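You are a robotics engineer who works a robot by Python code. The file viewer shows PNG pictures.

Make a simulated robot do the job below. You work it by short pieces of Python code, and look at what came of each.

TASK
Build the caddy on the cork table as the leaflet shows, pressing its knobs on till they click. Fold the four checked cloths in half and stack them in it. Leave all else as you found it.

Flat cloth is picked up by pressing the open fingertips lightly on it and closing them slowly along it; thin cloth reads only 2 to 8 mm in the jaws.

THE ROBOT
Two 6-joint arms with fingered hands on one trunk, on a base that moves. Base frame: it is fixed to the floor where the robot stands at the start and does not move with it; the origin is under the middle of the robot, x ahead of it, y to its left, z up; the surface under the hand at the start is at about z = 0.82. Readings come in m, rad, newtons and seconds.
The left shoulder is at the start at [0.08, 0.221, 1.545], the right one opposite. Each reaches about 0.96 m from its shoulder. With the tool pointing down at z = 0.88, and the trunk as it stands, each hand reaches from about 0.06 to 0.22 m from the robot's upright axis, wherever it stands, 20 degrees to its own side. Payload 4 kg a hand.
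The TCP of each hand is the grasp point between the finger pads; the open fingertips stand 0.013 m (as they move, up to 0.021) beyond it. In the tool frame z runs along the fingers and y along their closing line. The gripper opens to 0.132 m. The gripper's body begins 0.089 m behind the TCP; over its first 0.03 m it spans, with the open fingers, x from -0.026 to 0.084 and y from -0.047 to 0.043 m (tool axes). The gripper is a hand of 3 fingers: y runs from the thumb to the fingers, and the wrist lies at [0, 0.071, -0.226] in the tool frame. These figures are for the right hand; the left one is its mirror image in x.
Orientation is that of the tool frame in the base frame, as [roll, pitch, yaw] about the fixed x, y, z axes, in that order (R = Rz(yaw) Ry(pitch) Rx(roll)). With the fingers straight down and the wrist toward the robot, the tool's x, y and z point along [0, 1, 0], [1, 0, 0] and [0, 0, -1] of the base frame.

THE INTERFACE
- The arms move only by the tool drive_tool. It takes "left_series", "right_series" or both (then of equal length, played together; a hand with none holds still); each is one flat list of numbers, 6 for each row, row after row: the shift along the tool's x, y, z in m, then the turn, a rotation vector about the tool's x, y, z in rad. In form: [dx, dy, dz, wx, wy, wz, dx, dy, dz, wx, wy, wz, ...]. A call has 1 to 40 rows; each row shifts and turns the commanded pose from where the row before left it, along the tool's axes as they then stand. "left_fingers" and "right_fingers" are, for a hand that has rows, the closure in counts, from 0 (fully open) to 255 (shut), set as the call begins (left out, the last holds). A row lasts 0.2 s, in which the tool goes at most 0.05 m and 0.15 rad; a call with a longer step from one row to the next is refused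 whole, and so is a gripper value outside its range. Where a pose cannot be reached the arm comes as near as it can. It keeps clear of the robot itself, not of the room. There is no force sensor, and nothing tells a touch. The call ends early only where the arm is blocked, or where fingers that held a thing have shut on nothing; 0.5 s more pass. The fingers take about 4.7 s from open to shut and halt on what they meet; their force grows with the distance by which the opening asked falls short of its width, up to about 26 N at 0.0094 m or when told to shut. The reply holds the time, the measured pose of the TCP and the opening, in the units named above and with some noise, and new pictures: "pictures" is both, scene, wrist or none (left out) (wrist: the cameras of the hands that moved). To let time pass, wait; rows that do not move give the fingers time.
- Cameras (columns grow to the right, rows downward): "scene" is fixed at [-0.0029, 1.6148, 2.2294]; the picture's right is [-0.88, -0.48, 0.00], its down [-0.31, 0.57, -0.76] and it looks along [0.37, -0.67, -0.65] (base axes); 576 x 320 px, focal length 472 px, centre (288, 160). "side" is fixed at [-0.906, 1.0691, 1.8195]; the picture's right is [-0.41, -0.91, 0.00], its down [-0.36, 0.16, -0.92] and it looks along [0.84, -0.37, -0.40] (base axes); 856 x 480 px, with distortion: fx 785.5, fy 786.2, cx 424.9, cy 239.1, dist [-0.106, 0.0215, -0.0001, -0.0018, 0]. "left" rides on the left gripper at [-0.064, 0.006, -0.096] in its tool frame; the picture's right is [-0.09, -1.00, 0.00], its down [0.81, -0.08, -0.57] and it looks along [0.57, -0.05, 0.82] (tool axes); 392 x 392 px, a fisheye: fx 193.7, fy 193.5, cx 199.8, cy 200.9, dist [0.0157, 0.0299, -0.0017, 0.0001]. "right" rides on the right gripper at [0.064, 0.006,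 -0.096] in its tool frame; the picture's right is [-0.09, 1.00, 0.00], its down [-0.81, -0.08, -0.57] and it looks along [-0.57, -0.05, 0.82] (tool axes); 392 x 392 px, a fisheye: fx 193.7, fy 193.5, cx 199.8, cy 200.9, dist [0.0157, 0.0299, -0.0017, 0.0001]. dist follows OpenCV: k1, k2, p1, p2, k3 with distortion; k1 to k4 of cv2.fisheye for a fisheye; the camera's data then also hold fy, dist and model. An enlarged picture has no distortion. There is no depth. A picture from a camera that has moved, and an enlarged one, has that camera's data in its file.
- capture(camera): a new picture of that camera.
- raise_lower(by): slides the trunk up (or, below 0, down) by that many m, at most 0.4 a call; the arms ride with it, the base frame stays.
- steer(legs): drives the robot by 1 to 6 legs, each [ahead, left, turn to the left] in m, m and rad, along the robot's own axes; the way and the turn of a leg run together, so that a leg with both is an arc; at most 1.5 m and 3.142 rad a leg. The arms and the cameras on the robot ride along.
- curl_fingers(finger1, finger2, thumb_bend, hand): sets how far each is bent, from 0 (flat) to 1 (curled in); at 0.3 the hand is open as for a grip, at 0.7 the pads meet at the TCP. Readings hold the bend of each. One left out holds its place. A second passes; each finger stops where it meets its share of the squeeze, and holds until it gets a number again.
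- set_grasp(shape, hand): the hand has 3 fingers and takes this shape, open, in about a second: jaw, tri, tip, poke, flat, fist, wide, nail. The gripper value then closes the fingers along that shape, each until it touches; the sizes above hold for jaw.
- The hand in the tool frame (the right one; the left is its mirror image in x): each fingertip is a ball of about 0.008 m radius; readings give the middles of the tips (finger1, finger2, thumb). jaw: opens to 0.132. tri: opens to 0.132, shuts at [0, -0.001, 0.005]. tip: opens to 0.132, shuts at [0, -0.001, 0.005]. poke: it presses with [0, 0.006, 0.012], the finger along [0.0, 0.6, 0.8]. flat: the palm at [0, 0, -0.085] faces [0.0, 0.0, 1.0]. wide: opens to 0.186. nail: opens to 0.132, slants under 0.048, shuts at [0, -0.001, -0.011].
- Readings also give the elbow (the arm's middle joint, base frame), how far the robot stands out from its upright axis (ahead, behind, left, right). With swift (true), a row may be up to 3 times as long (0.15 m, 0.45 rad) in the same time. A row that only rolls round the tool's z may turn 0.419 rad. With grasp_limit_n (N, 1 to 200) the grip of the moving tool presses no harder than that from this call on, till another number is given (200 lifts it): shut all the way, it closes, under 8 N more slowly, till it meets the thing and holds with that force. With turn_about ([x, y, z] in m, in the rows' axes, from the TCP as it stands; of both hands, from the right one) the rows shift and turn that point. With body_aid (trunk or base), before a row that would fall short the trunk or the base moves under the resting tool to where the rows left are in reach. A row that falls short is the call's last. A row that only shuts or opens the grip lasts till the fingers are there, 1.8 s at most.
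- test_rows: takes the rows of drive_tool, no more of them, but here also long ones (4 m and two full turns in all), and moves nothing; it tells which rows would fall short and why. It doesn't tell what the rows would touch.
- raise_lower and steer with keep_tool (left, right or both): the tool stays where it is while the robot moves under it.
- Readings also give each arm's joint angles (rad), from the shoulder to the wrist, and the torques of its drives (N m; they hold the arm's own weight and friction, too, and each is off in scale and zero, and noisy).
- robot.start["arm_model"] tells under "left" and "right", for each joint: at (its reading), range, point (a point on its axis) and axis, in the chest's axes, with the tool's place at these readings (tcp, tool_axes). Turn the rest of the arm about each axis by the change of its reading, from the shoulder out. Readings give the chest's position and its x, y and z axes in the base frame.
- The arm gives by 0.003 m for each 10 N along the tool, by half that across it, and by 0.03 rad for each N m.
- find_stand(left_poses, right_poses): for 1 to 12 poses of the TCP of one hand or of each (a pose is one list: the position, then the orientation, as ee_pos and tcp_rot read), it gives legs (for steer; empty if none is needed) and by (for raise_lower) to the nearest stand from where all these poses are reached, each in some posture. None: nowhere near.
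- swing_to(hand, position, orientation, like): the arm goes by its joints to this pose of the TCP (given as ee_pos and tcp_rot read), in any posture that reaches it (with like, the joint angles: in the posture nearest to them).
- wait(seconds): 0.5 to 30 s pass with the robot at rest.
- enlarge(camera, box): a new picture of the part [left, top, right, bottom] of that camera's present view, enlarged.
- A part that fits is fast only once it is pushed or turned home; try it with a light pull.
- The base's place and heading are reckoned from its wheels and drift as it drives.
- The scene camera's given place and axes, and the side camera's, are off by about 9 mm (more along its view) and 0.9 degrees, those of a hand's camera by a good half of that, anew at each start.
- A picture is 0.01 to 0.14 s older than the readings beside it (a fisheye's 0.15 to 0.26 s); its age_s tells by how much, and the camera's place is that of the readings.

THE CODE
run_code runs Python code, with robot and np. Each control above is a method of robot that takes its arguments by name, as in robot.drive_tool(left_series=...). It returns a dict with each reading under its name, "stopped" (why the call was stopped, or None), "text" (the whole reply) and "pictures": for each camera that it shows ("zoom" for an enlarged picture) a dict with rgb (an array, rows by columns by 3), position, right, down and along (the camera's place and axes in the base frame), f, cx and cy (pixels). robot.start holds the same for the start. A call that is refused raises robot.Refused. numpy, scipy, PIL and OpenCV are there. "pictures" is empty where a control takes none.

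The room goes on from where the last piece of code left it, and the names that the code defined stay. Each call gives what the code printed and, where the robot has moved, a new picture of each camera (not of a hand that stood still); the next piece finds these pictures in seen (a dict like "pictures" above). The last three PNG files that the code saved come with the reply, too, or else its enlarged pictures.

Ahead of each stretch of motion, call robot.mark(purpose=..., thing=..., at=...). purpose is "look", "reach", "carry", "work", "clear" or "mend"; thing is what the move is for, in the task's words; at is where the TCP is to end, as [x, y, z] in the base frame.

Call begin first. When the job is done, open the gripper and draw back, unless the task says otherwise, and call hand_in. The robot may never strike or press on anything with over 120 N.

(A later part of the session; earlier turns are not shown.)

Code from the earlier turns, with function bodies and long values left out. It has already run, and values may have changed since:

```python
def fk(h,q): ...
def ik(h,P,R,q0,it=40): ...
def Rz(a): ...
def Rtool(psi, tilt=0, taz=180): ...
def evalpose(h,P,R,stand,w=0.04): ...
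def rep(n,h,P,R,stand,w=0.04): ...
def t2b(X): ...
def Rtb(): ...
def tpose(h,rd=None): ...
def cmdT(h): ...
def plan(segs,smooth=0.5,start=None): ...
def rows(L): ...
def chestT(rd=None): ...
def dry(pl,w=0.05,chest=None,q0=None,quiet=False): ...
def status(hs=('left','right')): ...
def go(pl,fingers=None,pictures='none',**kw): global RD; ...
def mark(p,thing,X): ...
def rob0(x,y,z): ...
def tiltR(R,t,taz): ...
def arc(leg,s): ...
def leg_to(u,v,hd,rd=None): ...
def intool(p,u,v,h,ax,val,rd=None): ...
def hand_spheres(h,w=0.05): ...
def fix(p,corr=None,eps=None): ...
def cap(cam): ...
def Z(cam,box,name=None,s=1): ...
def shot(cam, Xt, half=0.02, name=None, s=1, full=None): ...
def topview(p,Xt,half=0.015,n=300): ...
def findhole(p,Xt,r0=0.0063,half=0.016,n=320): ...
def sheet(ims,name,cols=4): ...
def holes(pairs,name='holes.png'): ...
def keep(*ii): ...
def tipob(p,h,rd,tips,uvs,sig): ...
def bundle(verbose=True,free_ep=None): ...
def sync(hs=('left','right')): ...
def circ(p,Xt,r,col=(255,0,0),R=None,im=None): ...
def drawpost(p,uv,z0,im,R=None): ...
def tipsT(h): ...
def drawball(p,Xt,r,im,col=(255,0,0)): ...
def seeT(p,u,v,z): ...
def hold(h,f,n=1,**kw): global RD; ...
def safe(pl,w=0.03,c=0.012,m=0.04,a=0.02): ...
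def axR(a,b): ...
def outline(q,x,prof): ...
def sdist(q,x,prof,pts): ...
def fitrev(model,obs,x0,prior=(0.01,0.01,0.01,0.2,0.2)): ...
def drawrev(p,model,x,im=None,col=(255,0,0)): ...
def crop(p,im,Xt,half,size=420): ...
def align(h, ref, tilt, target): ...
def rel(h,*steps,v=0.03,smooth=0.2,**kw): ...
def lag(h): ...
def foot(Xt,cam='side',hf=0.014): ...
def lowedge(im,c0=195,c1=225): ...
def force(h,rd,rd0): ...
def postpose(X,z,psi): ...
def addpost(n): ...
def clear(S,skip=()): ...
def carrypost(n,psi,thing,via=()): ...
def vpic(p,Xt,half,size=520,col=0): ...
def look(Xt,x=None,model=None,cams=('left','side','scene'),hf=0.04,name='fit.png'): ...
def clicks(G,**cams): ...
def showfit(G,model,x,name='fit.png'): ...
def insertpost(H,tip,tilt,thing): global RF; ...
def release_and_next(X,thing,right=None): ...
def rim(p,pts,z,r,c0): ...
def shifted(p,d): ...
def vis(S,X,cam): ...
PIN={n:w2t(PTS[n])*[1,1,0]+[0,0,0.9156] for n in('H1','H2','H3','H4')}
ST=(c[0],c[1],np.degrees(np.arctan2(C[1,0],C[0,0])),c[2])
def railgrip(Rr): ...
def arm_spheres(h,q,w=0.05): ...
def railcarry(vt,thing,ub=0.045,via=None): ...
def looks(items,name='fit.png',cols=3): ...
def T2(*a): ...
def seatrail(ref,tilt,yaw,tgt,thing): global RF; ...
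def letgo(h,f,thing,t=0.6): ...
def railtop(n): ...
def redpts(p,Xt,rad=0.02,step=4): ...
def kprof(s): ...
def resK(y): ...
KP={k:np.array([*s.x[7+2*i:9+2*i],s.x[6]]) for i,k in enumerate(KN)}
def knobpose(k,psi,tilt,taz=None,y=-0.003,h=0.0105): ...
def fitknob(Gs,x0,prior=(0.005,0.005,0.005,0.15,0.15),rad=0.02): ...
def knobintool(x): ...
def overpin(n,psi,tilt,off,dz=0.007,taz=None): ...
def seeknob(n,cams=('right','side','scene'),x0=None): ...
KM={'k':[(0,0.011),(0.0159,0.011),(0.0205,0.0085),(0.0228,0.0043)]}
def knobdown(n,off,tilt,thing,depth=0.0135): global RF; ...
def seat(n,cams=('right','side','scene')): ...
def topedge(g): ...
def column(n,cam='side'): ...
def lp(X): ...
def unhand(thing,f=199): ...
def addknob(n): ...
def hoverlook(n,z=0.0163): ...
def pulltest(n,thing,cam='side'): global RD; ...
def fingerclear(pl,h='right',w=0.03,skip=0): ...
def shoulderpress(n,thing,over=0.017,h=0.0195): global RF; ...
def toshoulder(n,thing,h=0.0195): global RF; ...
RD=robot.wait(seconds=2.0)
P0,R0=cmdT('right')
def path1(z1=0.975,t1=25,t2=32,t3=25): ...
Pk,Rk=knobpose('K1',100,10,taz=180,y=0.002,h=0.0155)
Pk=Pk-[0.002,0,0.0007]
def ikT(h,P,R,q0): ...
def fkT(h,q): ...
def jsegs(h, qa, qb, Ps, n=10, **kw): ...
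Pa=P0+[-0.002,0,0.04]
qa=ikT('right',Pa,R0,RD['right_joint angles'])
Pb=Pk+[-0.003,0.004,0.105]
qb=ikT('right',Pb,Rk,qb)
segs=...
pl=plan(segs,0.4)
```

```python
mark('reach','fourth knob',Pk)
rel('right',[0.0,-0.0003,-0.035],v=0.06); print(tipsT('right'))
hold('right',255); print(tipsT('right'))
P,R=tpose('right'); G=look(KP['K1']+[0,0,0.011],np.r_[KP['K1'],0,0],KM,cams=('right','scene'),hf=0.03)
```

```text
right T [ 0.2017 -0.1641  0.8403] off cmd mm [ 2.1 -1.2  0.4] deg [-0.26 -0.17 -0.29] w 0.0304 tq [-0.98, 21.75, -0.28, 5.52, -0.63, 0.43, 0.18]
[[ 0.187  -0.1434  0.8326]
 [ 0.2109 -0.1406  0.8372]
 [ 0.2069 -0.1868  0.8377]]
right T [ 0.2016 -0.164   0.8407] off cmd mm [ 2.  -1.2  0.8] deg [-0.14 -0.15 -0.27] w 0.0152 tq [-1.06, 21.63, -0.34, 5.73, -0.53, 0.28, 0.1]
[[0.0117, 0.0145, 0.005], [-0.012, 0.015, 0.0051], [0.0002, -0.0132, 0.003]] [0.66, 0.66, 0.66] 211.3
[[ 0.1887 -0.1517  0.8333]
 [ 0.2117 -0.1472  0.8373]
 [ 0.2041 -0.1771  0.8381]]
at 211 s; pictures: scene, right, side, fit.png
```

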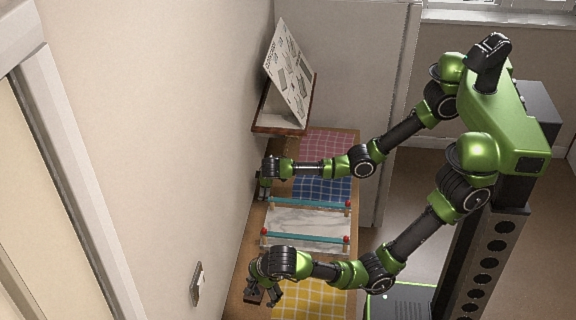

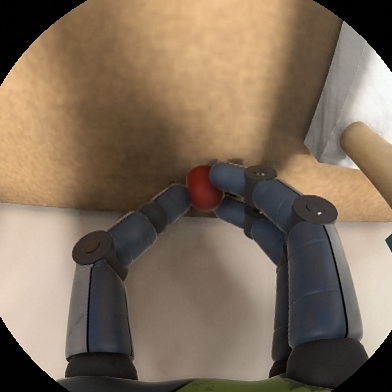

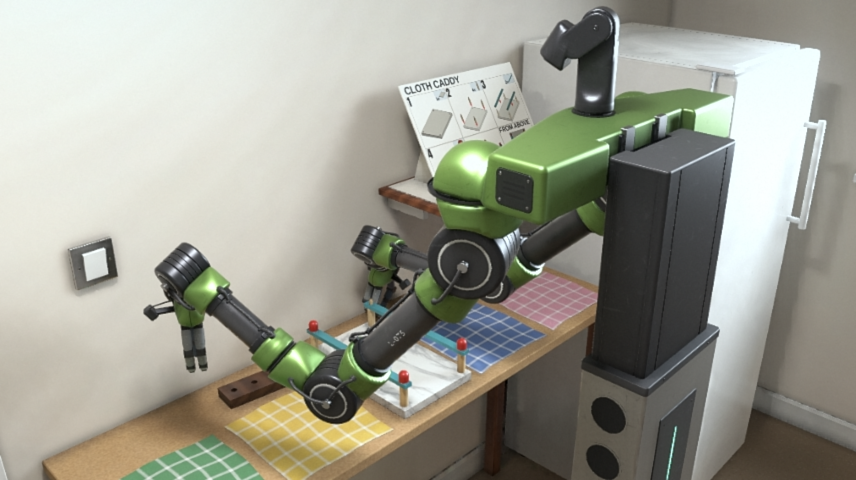

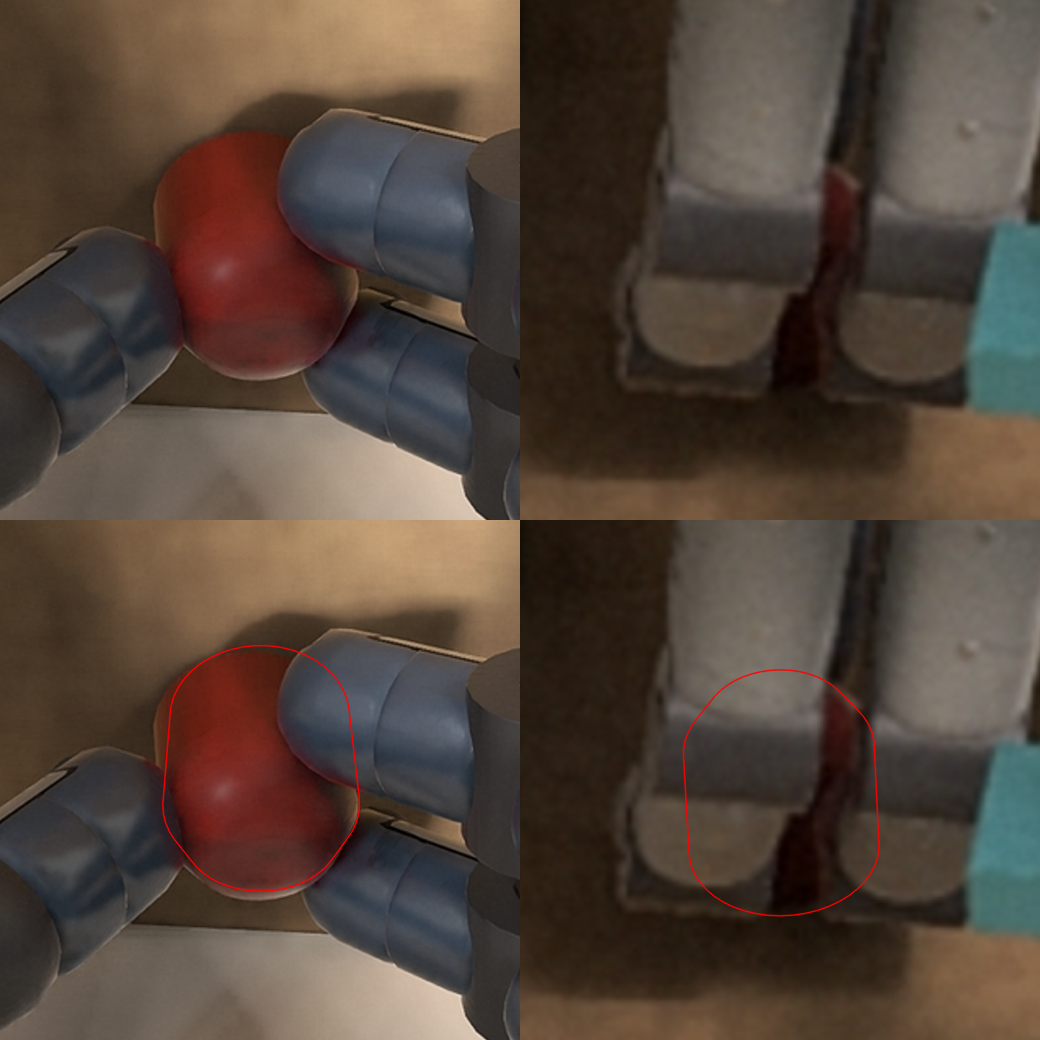

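```python
obs=clicks(G,right=dict(k=[(240,132),(200,142),(170,165),(154,205),(156,235),(200,358),(235,375),(268,380),(300,372),(325,352),(345,320),(357,285),(285,136)]))
x=fitrev(KM,obs,np.r_[KP['K1']+[0,-0.001,0.001],0,0],prior=(0.002,0.004,0.002,0.2,0.2)); print(np.round(x,4),np.degrees(x[3:]),knobintool(x))
sheet([drawrev(G['right'],KM,x)],'fit.png',1)
P,R=tpose('right'); XK=x.copy(); offK=R.T@(x[:3]-P); RK=R.T@axR(*x[3:])
def knobover(psi,dz):
    Rr=Rz(psi-100)@axR(*XK[3:]).T@R; return PIN['H1']+[0,0,dz]-Rr@offK,Rr
for psi in(90,100,110,120,130,140):
    Pp,Rp=knobover(psi,-0.0124); rep(str(psi),'right',Pp,Rp,ST,0.015); print(np.round(Rp[:,2],2))
```

```text
rms mm 0.16
[ 0.2019 -0.1624  0.8225 -0.1087 -0.0117] [-6.2289 -0.6679] (array([0.0026, 0.0021, 0.0179]), array([-10.3233,   4.3575]))
90        right  e=0.000 q=[-0.31  0.65  1.28 -0.68 -1.91 -1.42] mg=0.10 (0.062, 'wall', 21)
[ 0.18  0.07 -0.98]
100       right  e=0.000 q=[-0.31  0.62  1.33 -0.66 -1.82 -1.57] mg=0.19 (0.062, 'wall', 21)
[ 0.16  0.1  -0.98]
110       right  e=0.000 q=[-0.29  0.59  1.37 -0.62 -1.73 -1.72] mg=0.28 (0.061, 'wall', 21)
[ 0.14  0.13 -0.98]
120       right  e=0.000 q=[-0.28  0.57  1.41 -0.57 -1.64 -1.88] mg=0.36 (0.056, 'wall', 15)
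[ 0.12  0.15 -0.98]
130       right  e=0.000 q=[-0.26  0.56  1.43 -0.49 -1.56 -2.04] mg=0.44 (0.047, 'wall', 15)
[ 0.09  0.17 -0.98]
140       right  e=0.000 q=[-0.24  0.55  1.45 -0.41 -1.49 -2.2 ] mg=0.51 (0.038, 'wall', 15)
[ 0.06  0.19 -0.98]
at 211 s; pictures: fit.png
```

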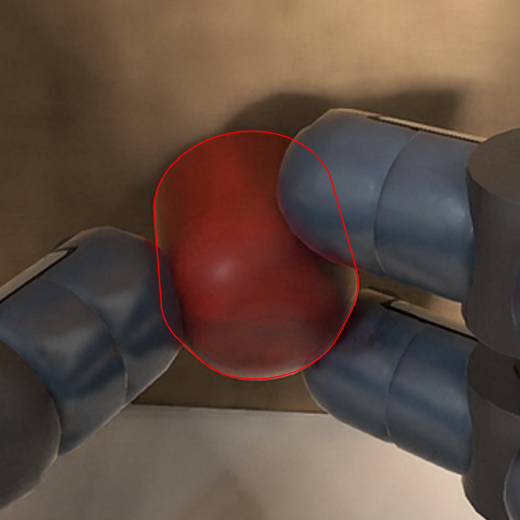

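```python
Pc,Rc=cmdT('right'); Pp,Rp=knobover(102,0.007); Pp=Pp-[0.002,-0.001,0.0005]
pl=plan([dict(right=(Pc+[0.0,-0.002,0.05],Rc),v=0.1),dict(right=(Pc+[-0.004,0.002,0.105],Rc),v=0.16),dict(right=(Pp+[0.004,-0.006,0.014],Rp),v=0.14),dict(right=(Pp,Rp),v=0.05)],0.4)
fingerclear(pl,w=0.015)
print([np.round(P+R@offK,3).tolist() for P,R in pl['right']])
if safe(pl,0.015,c=0.01):
    mark('carry','fourth knob',Pp); go(pl); print(RD['right_fingertips'])
    P,R=tpose('right'); x0=np.r_[P+R@offK,0,0]; print(x0)
    G=look(x0[:3]+[0,0,0.002],x0,KM,cams=('right','side','left'),hf=0.03)
```

```text
fingers to caddy (0.007, 'railR', 1)
[[0.2, -0.161, 0.822], [0.2, -0.161, 0.827], [0.2, -0.162, 0.841], [0.2, -0.163, 0.86], [0.199, -0.162, 0.884], [0.196, -0.158, 0.91], [0.187, -0.146, 0.927], [0.172, -0.125, 0.932], [0.159, -0.105, 0.934], [0.151, -0.094, 0.93], [0.148, -0.09, 0.925], [0.148, -0.089, 0.923]]
right rows 11 margin (0.16, 'j', 6, 9) clear (0.013, 'wall', 21, 0) err 0 dq 0.07 end [-0.3   0.62  1.39 -0.67 -1.84 -1.64]
between arms (0.301, 54, 53, 10)
right T [ 0.1495 -0.0936  0.9402] off cmd mm [ 1.8 -0.7 -0.2] deg [-0.25 -0.1  -0.13] w 0.0146 tq [-1.51, 20.41, -0.33, 5.11, -0.43, 0.52, 0.17]
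[[0.0117, 0.0145, 0.005], [-0.012, 0.015, 0.0051], [0.0002, -0.0138, 0.0031]]
[ 0.1496 -0.0901  0.9223  0.      0.    ]
at 214 s; pictures: scene, right, side, fit.png
```

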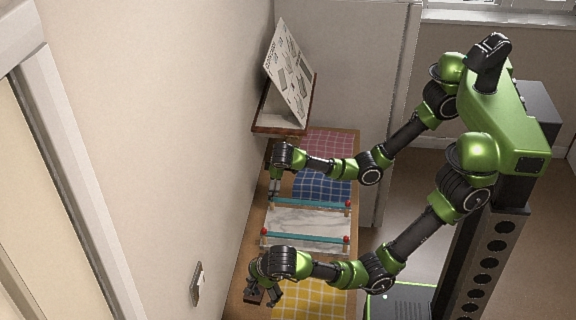

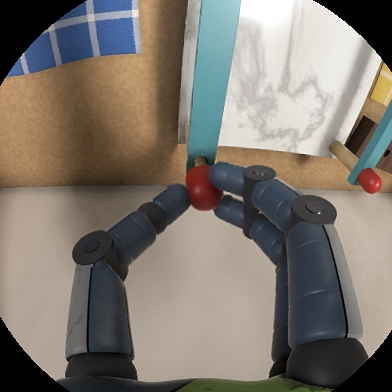

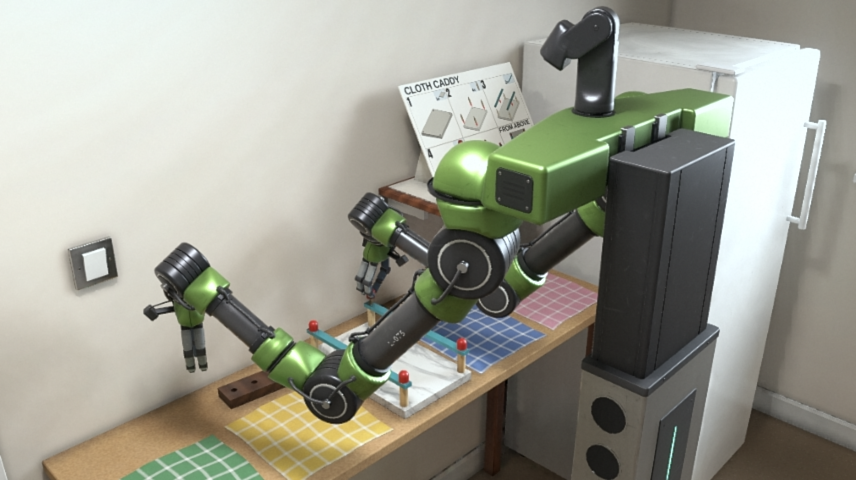

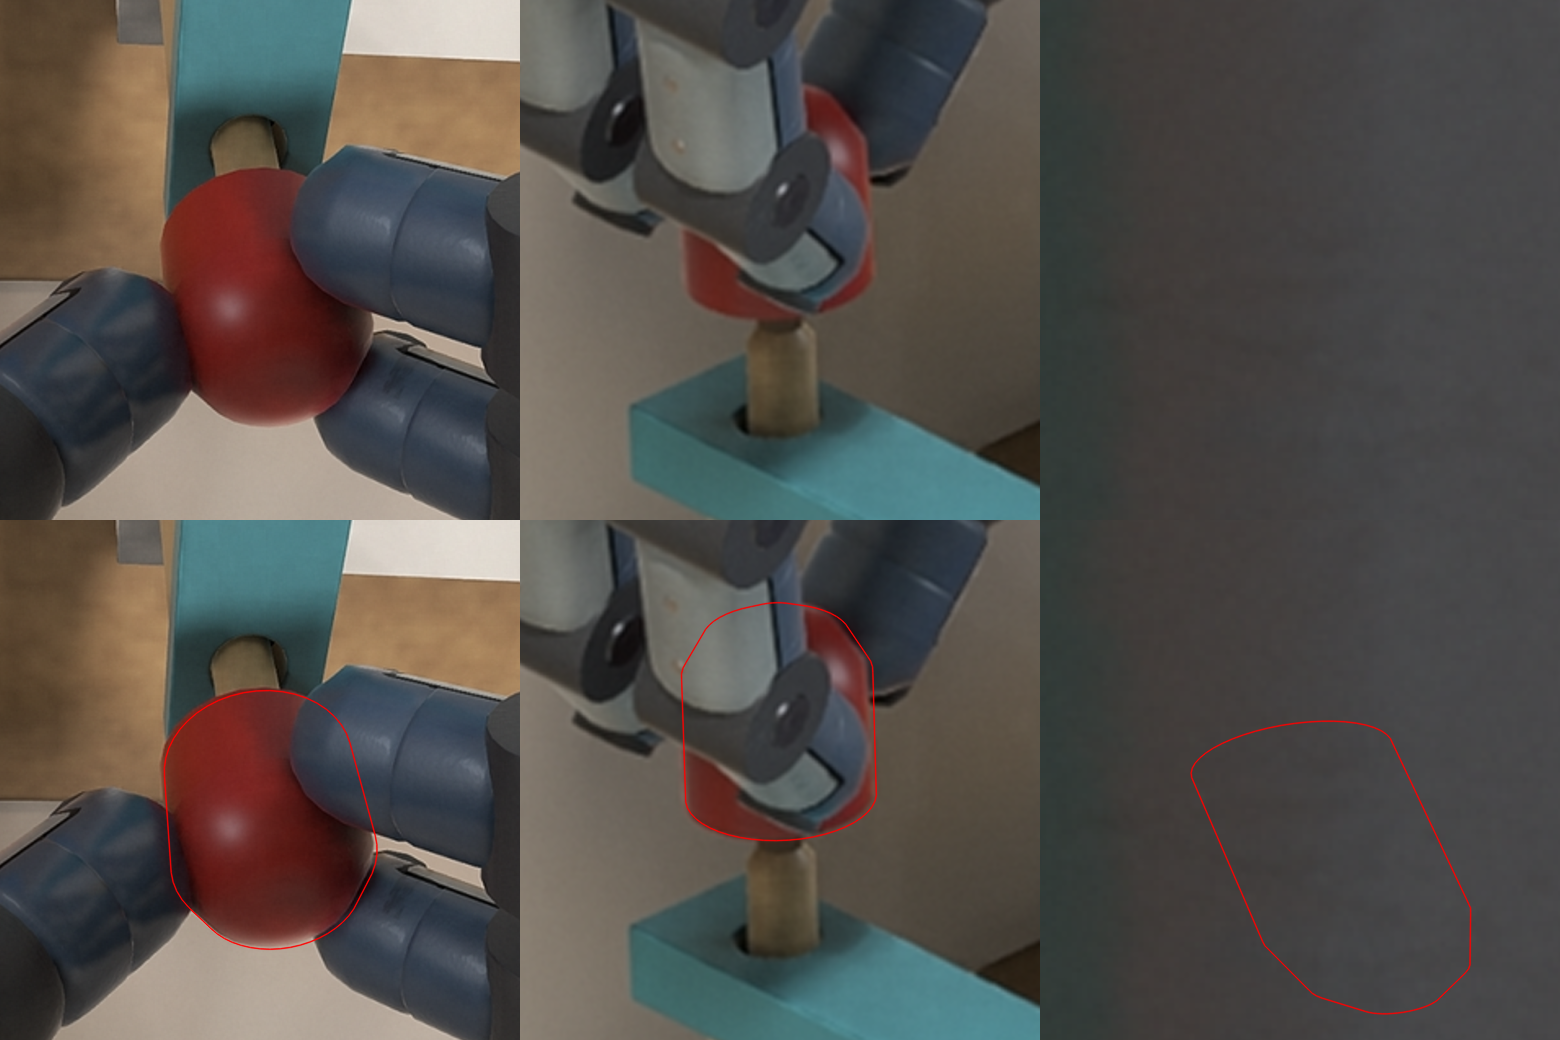

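```python
obs=clicks(G,right=dict(k=[(262,168),(215,178),(180,200),(161,243),(164,275),(215,410),(268,426),(310,416),(352,385),(372,322),(300,174)]),side=dict(k=[(683,245),(687,290),(720,312),(770,320),(845,308),(873,275),(868,145),(850,112),(815,87)]))
x=fitrev(KM,obs,x0,prior=(0.002,0.002,0.002,0.1,0.1)); print(np.round(x,4),np.degrees(x[3:]))
PM={'p':[(0.0,0.004),(0.0104,0.004),(0.0124,0.0025)]}
obs=clicks(G,right=dict(p=[(211,148),(213,170),(276,140),(278,163),(240,116)]),side=dict(p=[(747,350),(748,410),(817,350),(818,410),(783,437)]))
xp=fitrev(PM,obs,np.r_[PIN['H1'][:2],0.9036,0,0],prior=(0.002,0.002,0.001,0.01,0.01)); print(np.round(xp,4),np.round((x-xp)[:3]*1000,1))
sheet([drawrev(G[c],PM,xp) for c in('right','side')]+[drawrev(G[c],KM,x) for c in('right','side')],'fit.png',2)
```

```text
rms mm 0.21
[ 0.1497 -0.0902  0.9218  0.0109 -0.0002] [ 0.6235 -0.0119]
rms mm 0.57
[ 0.1493 -0.0899  0.903  -0.0004  0.0016] [ 0.4 -0.3 18.8]
at 214 s; pictures: fit.png
```

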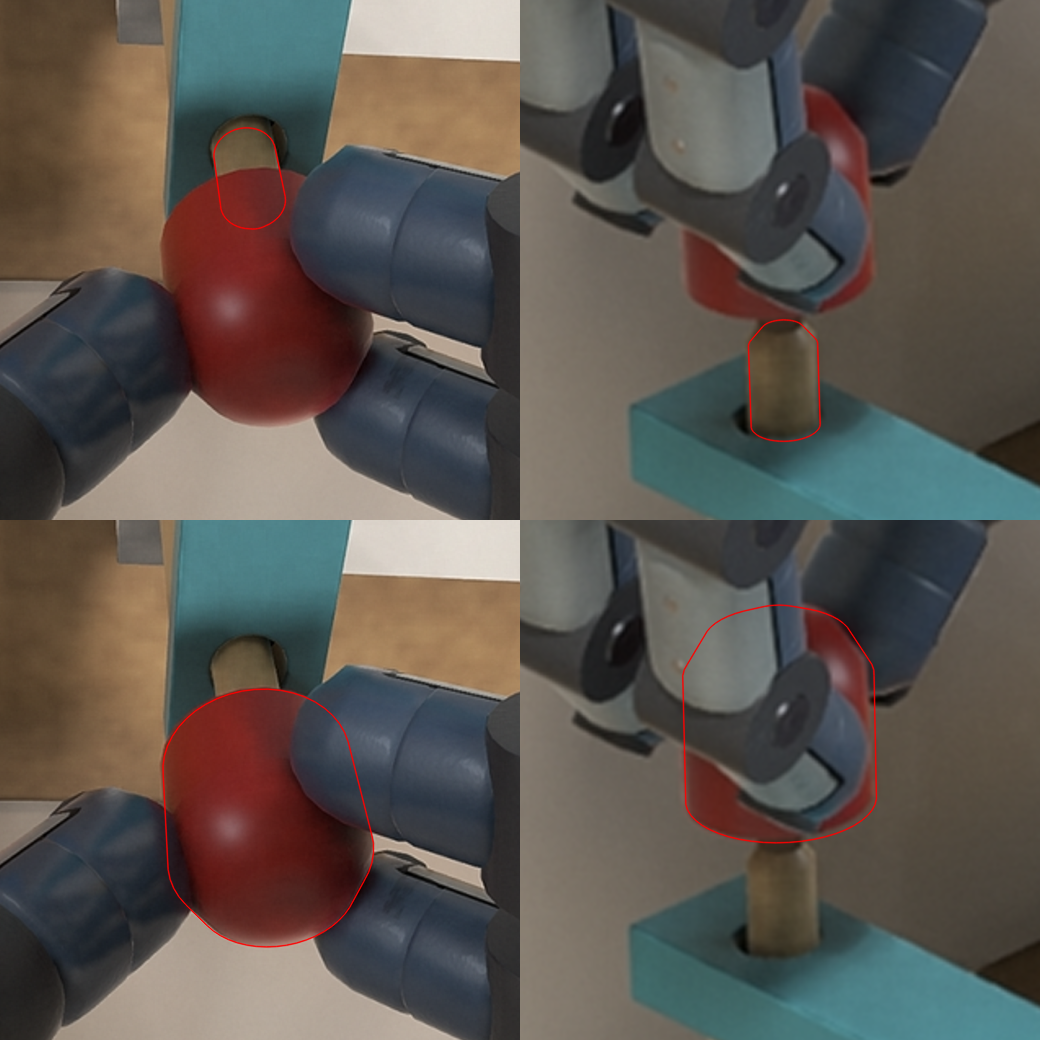

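```python
RF=RD; mark('work','fourth knob',cmdT('right')[0]+[0,0,-0.021])
rel('right',[-0.0003,0.0002,-0.004],[0,0,-0.017],v=0.018)
print(force('right',RD,RF),RD['right_fingertips'],tipsT('right'))
G=seat('H1',cams=('right','side'))
```

```text
right T [ 0.15   -0.0932  0.9234] off cmd mm [ 2.5 -0.6  4. ] deg [-0.22 -0.26 -0.18] w 0.015 tq [-0.96, 17.04, -0.27, 2.94, -0.16, 0.23, 0.06]
[5.5 5.9] [[0.0116, 0.0146, 0.0048], [-0.012, 0.015, 0.0051], [-0.0002, -0.0132, 0.0027]] [[ 0.1367 -0.0806  0.9176]
 [ 0.1595 -0.0759  0.9217]
 [ 0.1532 -0.1058  0.9198]]
at 216 s; pictures: scene, right, side, fit.png
```

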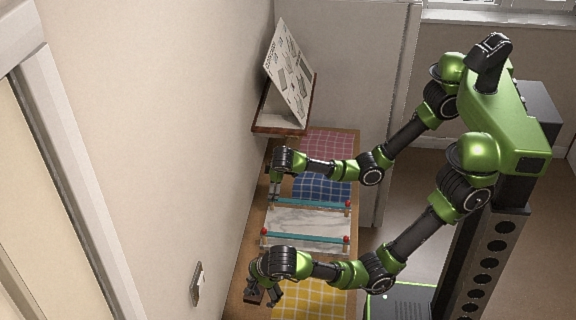

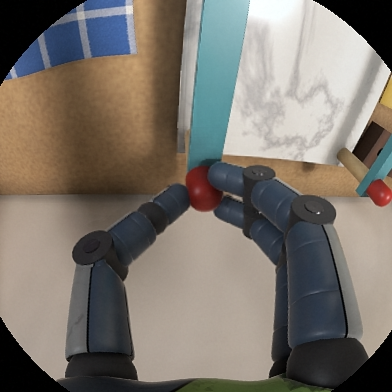

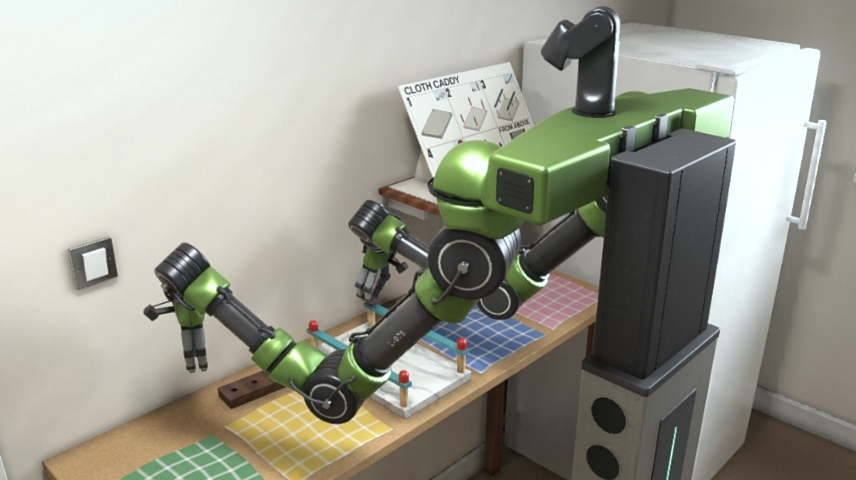

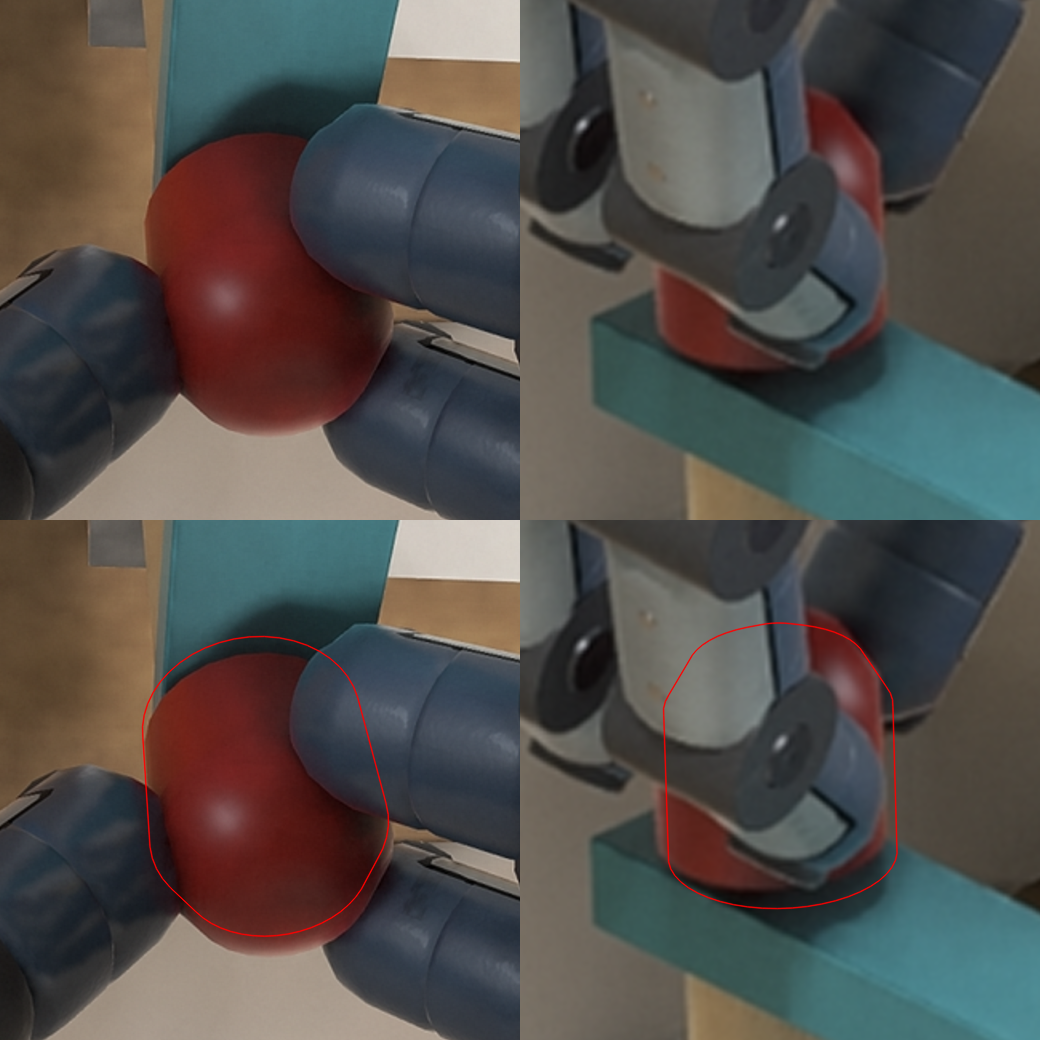

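```python
mark('work','fourth knob',cmdT('right')[0]+[0,0,-0.015])
rel('right',[-0.003,0.0,-0.015],v=0.03)
print(force('right',RD,RF),RD['right_fingertips'],tipsT('right'))
G=seat('H1',cams=('right','side'))
```

```text
right T [ 0.1487 -0.0921  0.9166] off cmd mm [ 4.3  0.6 12.2] deg [ 0.12 -0.55 -0.19] w 0.017 tq [-0.7, 6.66, -0.33, -3.28, 0.38, -0.55, -0.26]
[22.6 22.8] [[0.012, 0.0127, 0.003], [-0.0126, 0.0138, 0.0045], [0.0002, -0.0124, 0.0021]] [[ 0.1351 -0.0815  0.9124]
 [ 0.1589 -0.0758  0.9156]
 [ 0.1514 -0.104   0.9136]]
at 217 s; pictures: scene, right, side, fit.png
```

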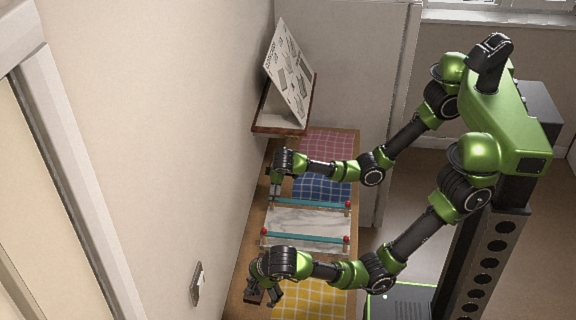

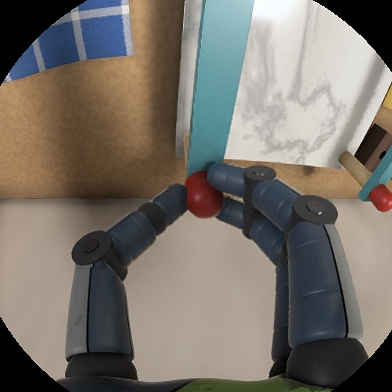

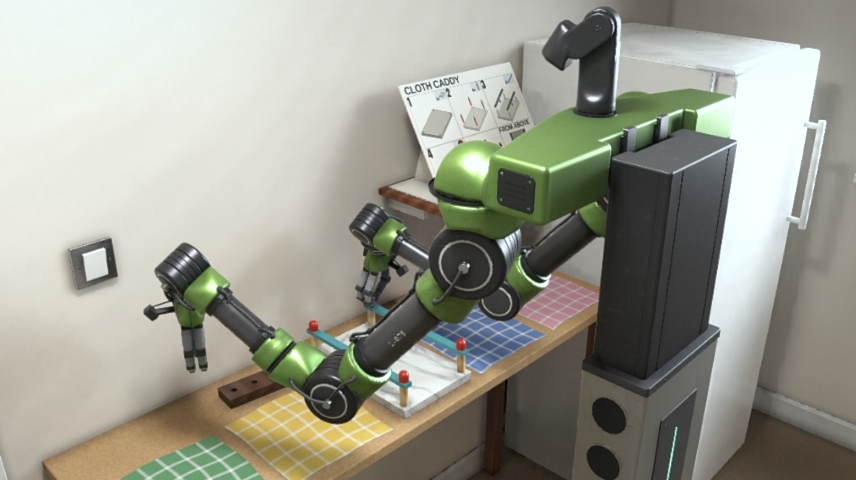

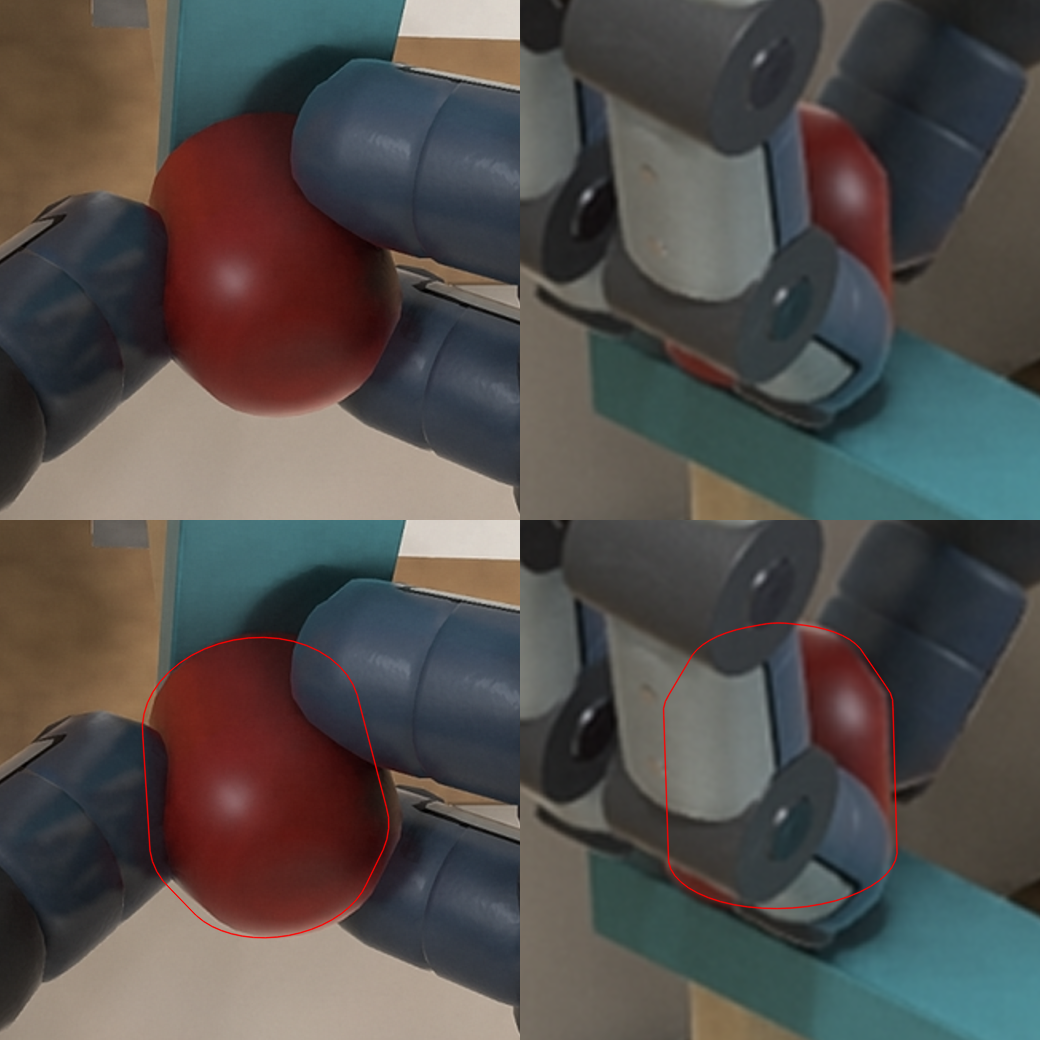

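```python
c0=column('H1','side'); r0=cap('right')['rgb']; up=lag('right')[2]+0.0008+0.005
mark('work','fourth knob (light pull)',cmdT('right')[0]+[0.003,0,up])
rel('right',[0.0028,0,up],v=0.035); c1=column('H1','side'); RD=robot.wait(seconds=2.0); c2=column('H1','side')
sheet([c0,c1,c2],'fit.png',3); print(tipsT('right'))
```

```text
right T [ 0.1488 -0.0929  0.9224] off cmd mm [ 1.6 -0.2  0. ] deg [-0.05  0.06 -0.14] w 0.016 tq [-0.48, 21.74, -0.18, 5.85, -0.96, 0.53, 0.15]
[[ 0.1356 -0.0823  0.9173]
 [ 0.1589 -0.0765  0.9216]
 [ 0.1518 -0.1048  0.9195]]
at 220 s; pictures: scene, right, side, fit.png
```

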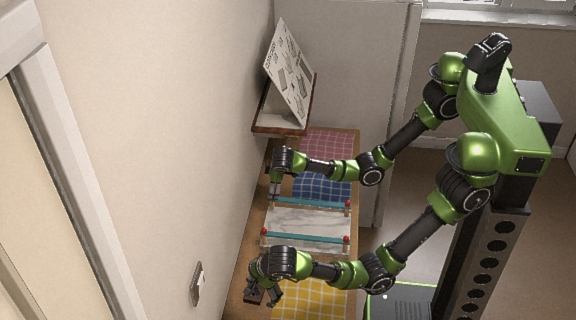

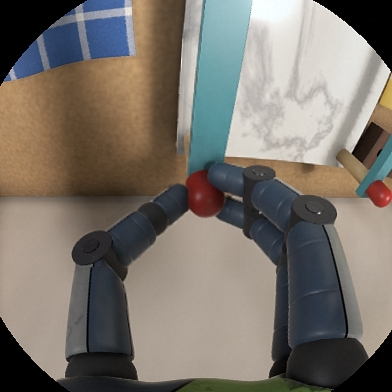

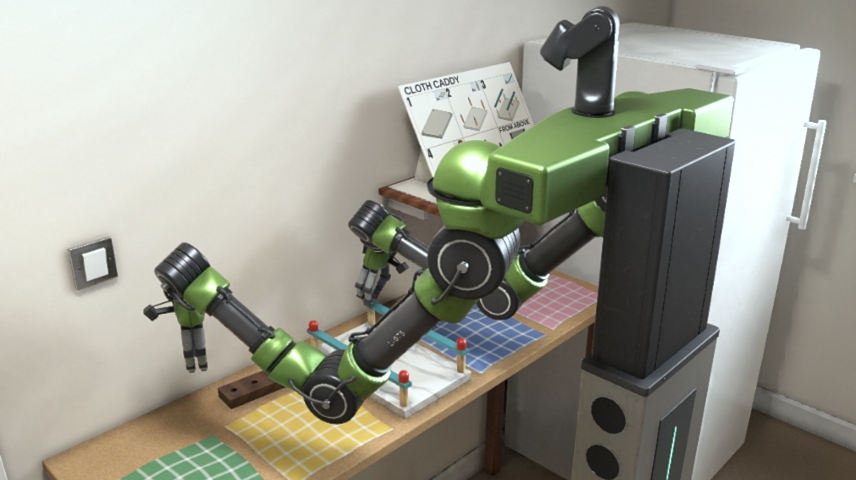

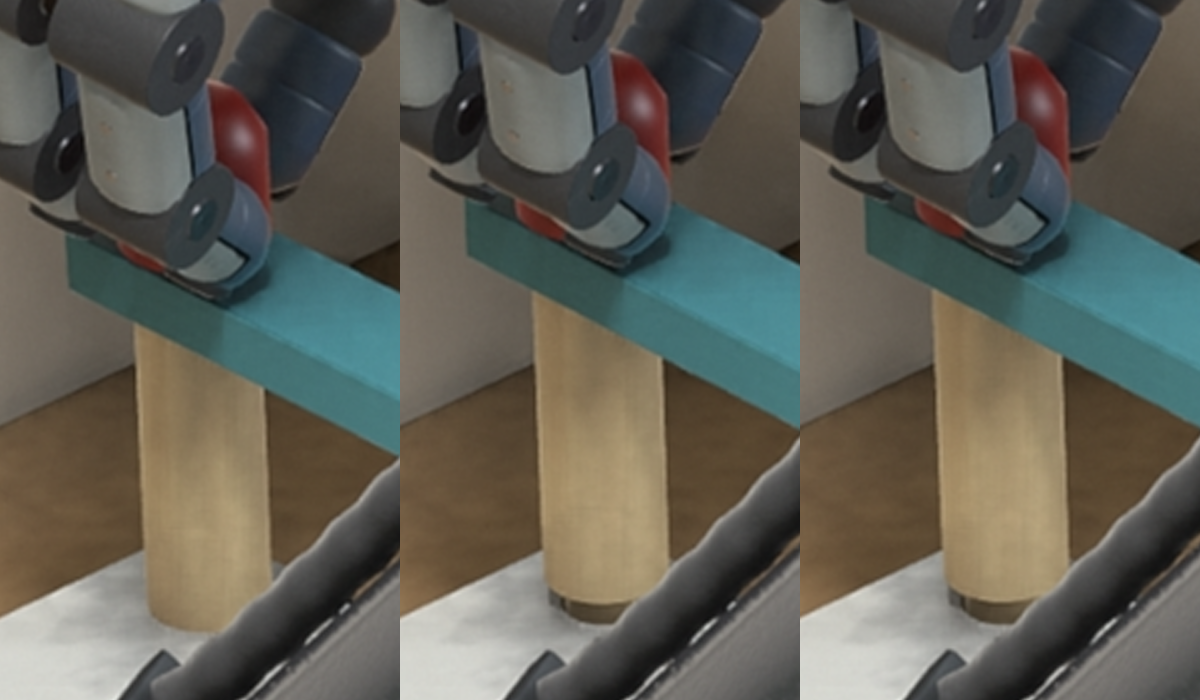

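```python
mark('work','fourth knob',cmdT('right')[0]+[0,0,-0.0085])
rel('right',[0,0.0003,-0.0085],v=0.03); print(force('right',RD,RF))
unhand('fourth knob'); addknob('H1')
print(RD['right_width'],tipsT('right'))
c3=column('H1','side'); G=seat('H1',cams=('right','side'))
ims=[column(n,'side') for n in('H1','H2','H3','H4')]+[column(n,'scene') for n in('H1','H2','H3','H4')]
sheet(ims,'cols.png',4)
```

```text
right T [ 0.1496 -0.0924  0.9174] off cmd mm [ 2.3 -0.   3.5] deg [ 0.02 -0.04 -0.13] w 0.0162 tq [-0.16, 17.52, -0.36, 3.09, -0.53, 0.35, 0.12]
[4.7 5.5]
right T [ 0.1493 -0.0931  0.9207] off cmd mm [ 2.  -0.7  0.3] deg [-0.25 -0.1  -0.13] w 0.0278 tq [-0.95, 21.03, -0.22, 5.56, -0.54, 0.34, 0.09]
0.0278 [[ 0.1341 -0.0729  0.9136]
 [ 0.1572 -0.0681  0.9188]
 [ 0.1553 -0.1163  0.9151]]
at 223 s; pictures: scene, right, side, fit.png, cols.png
```

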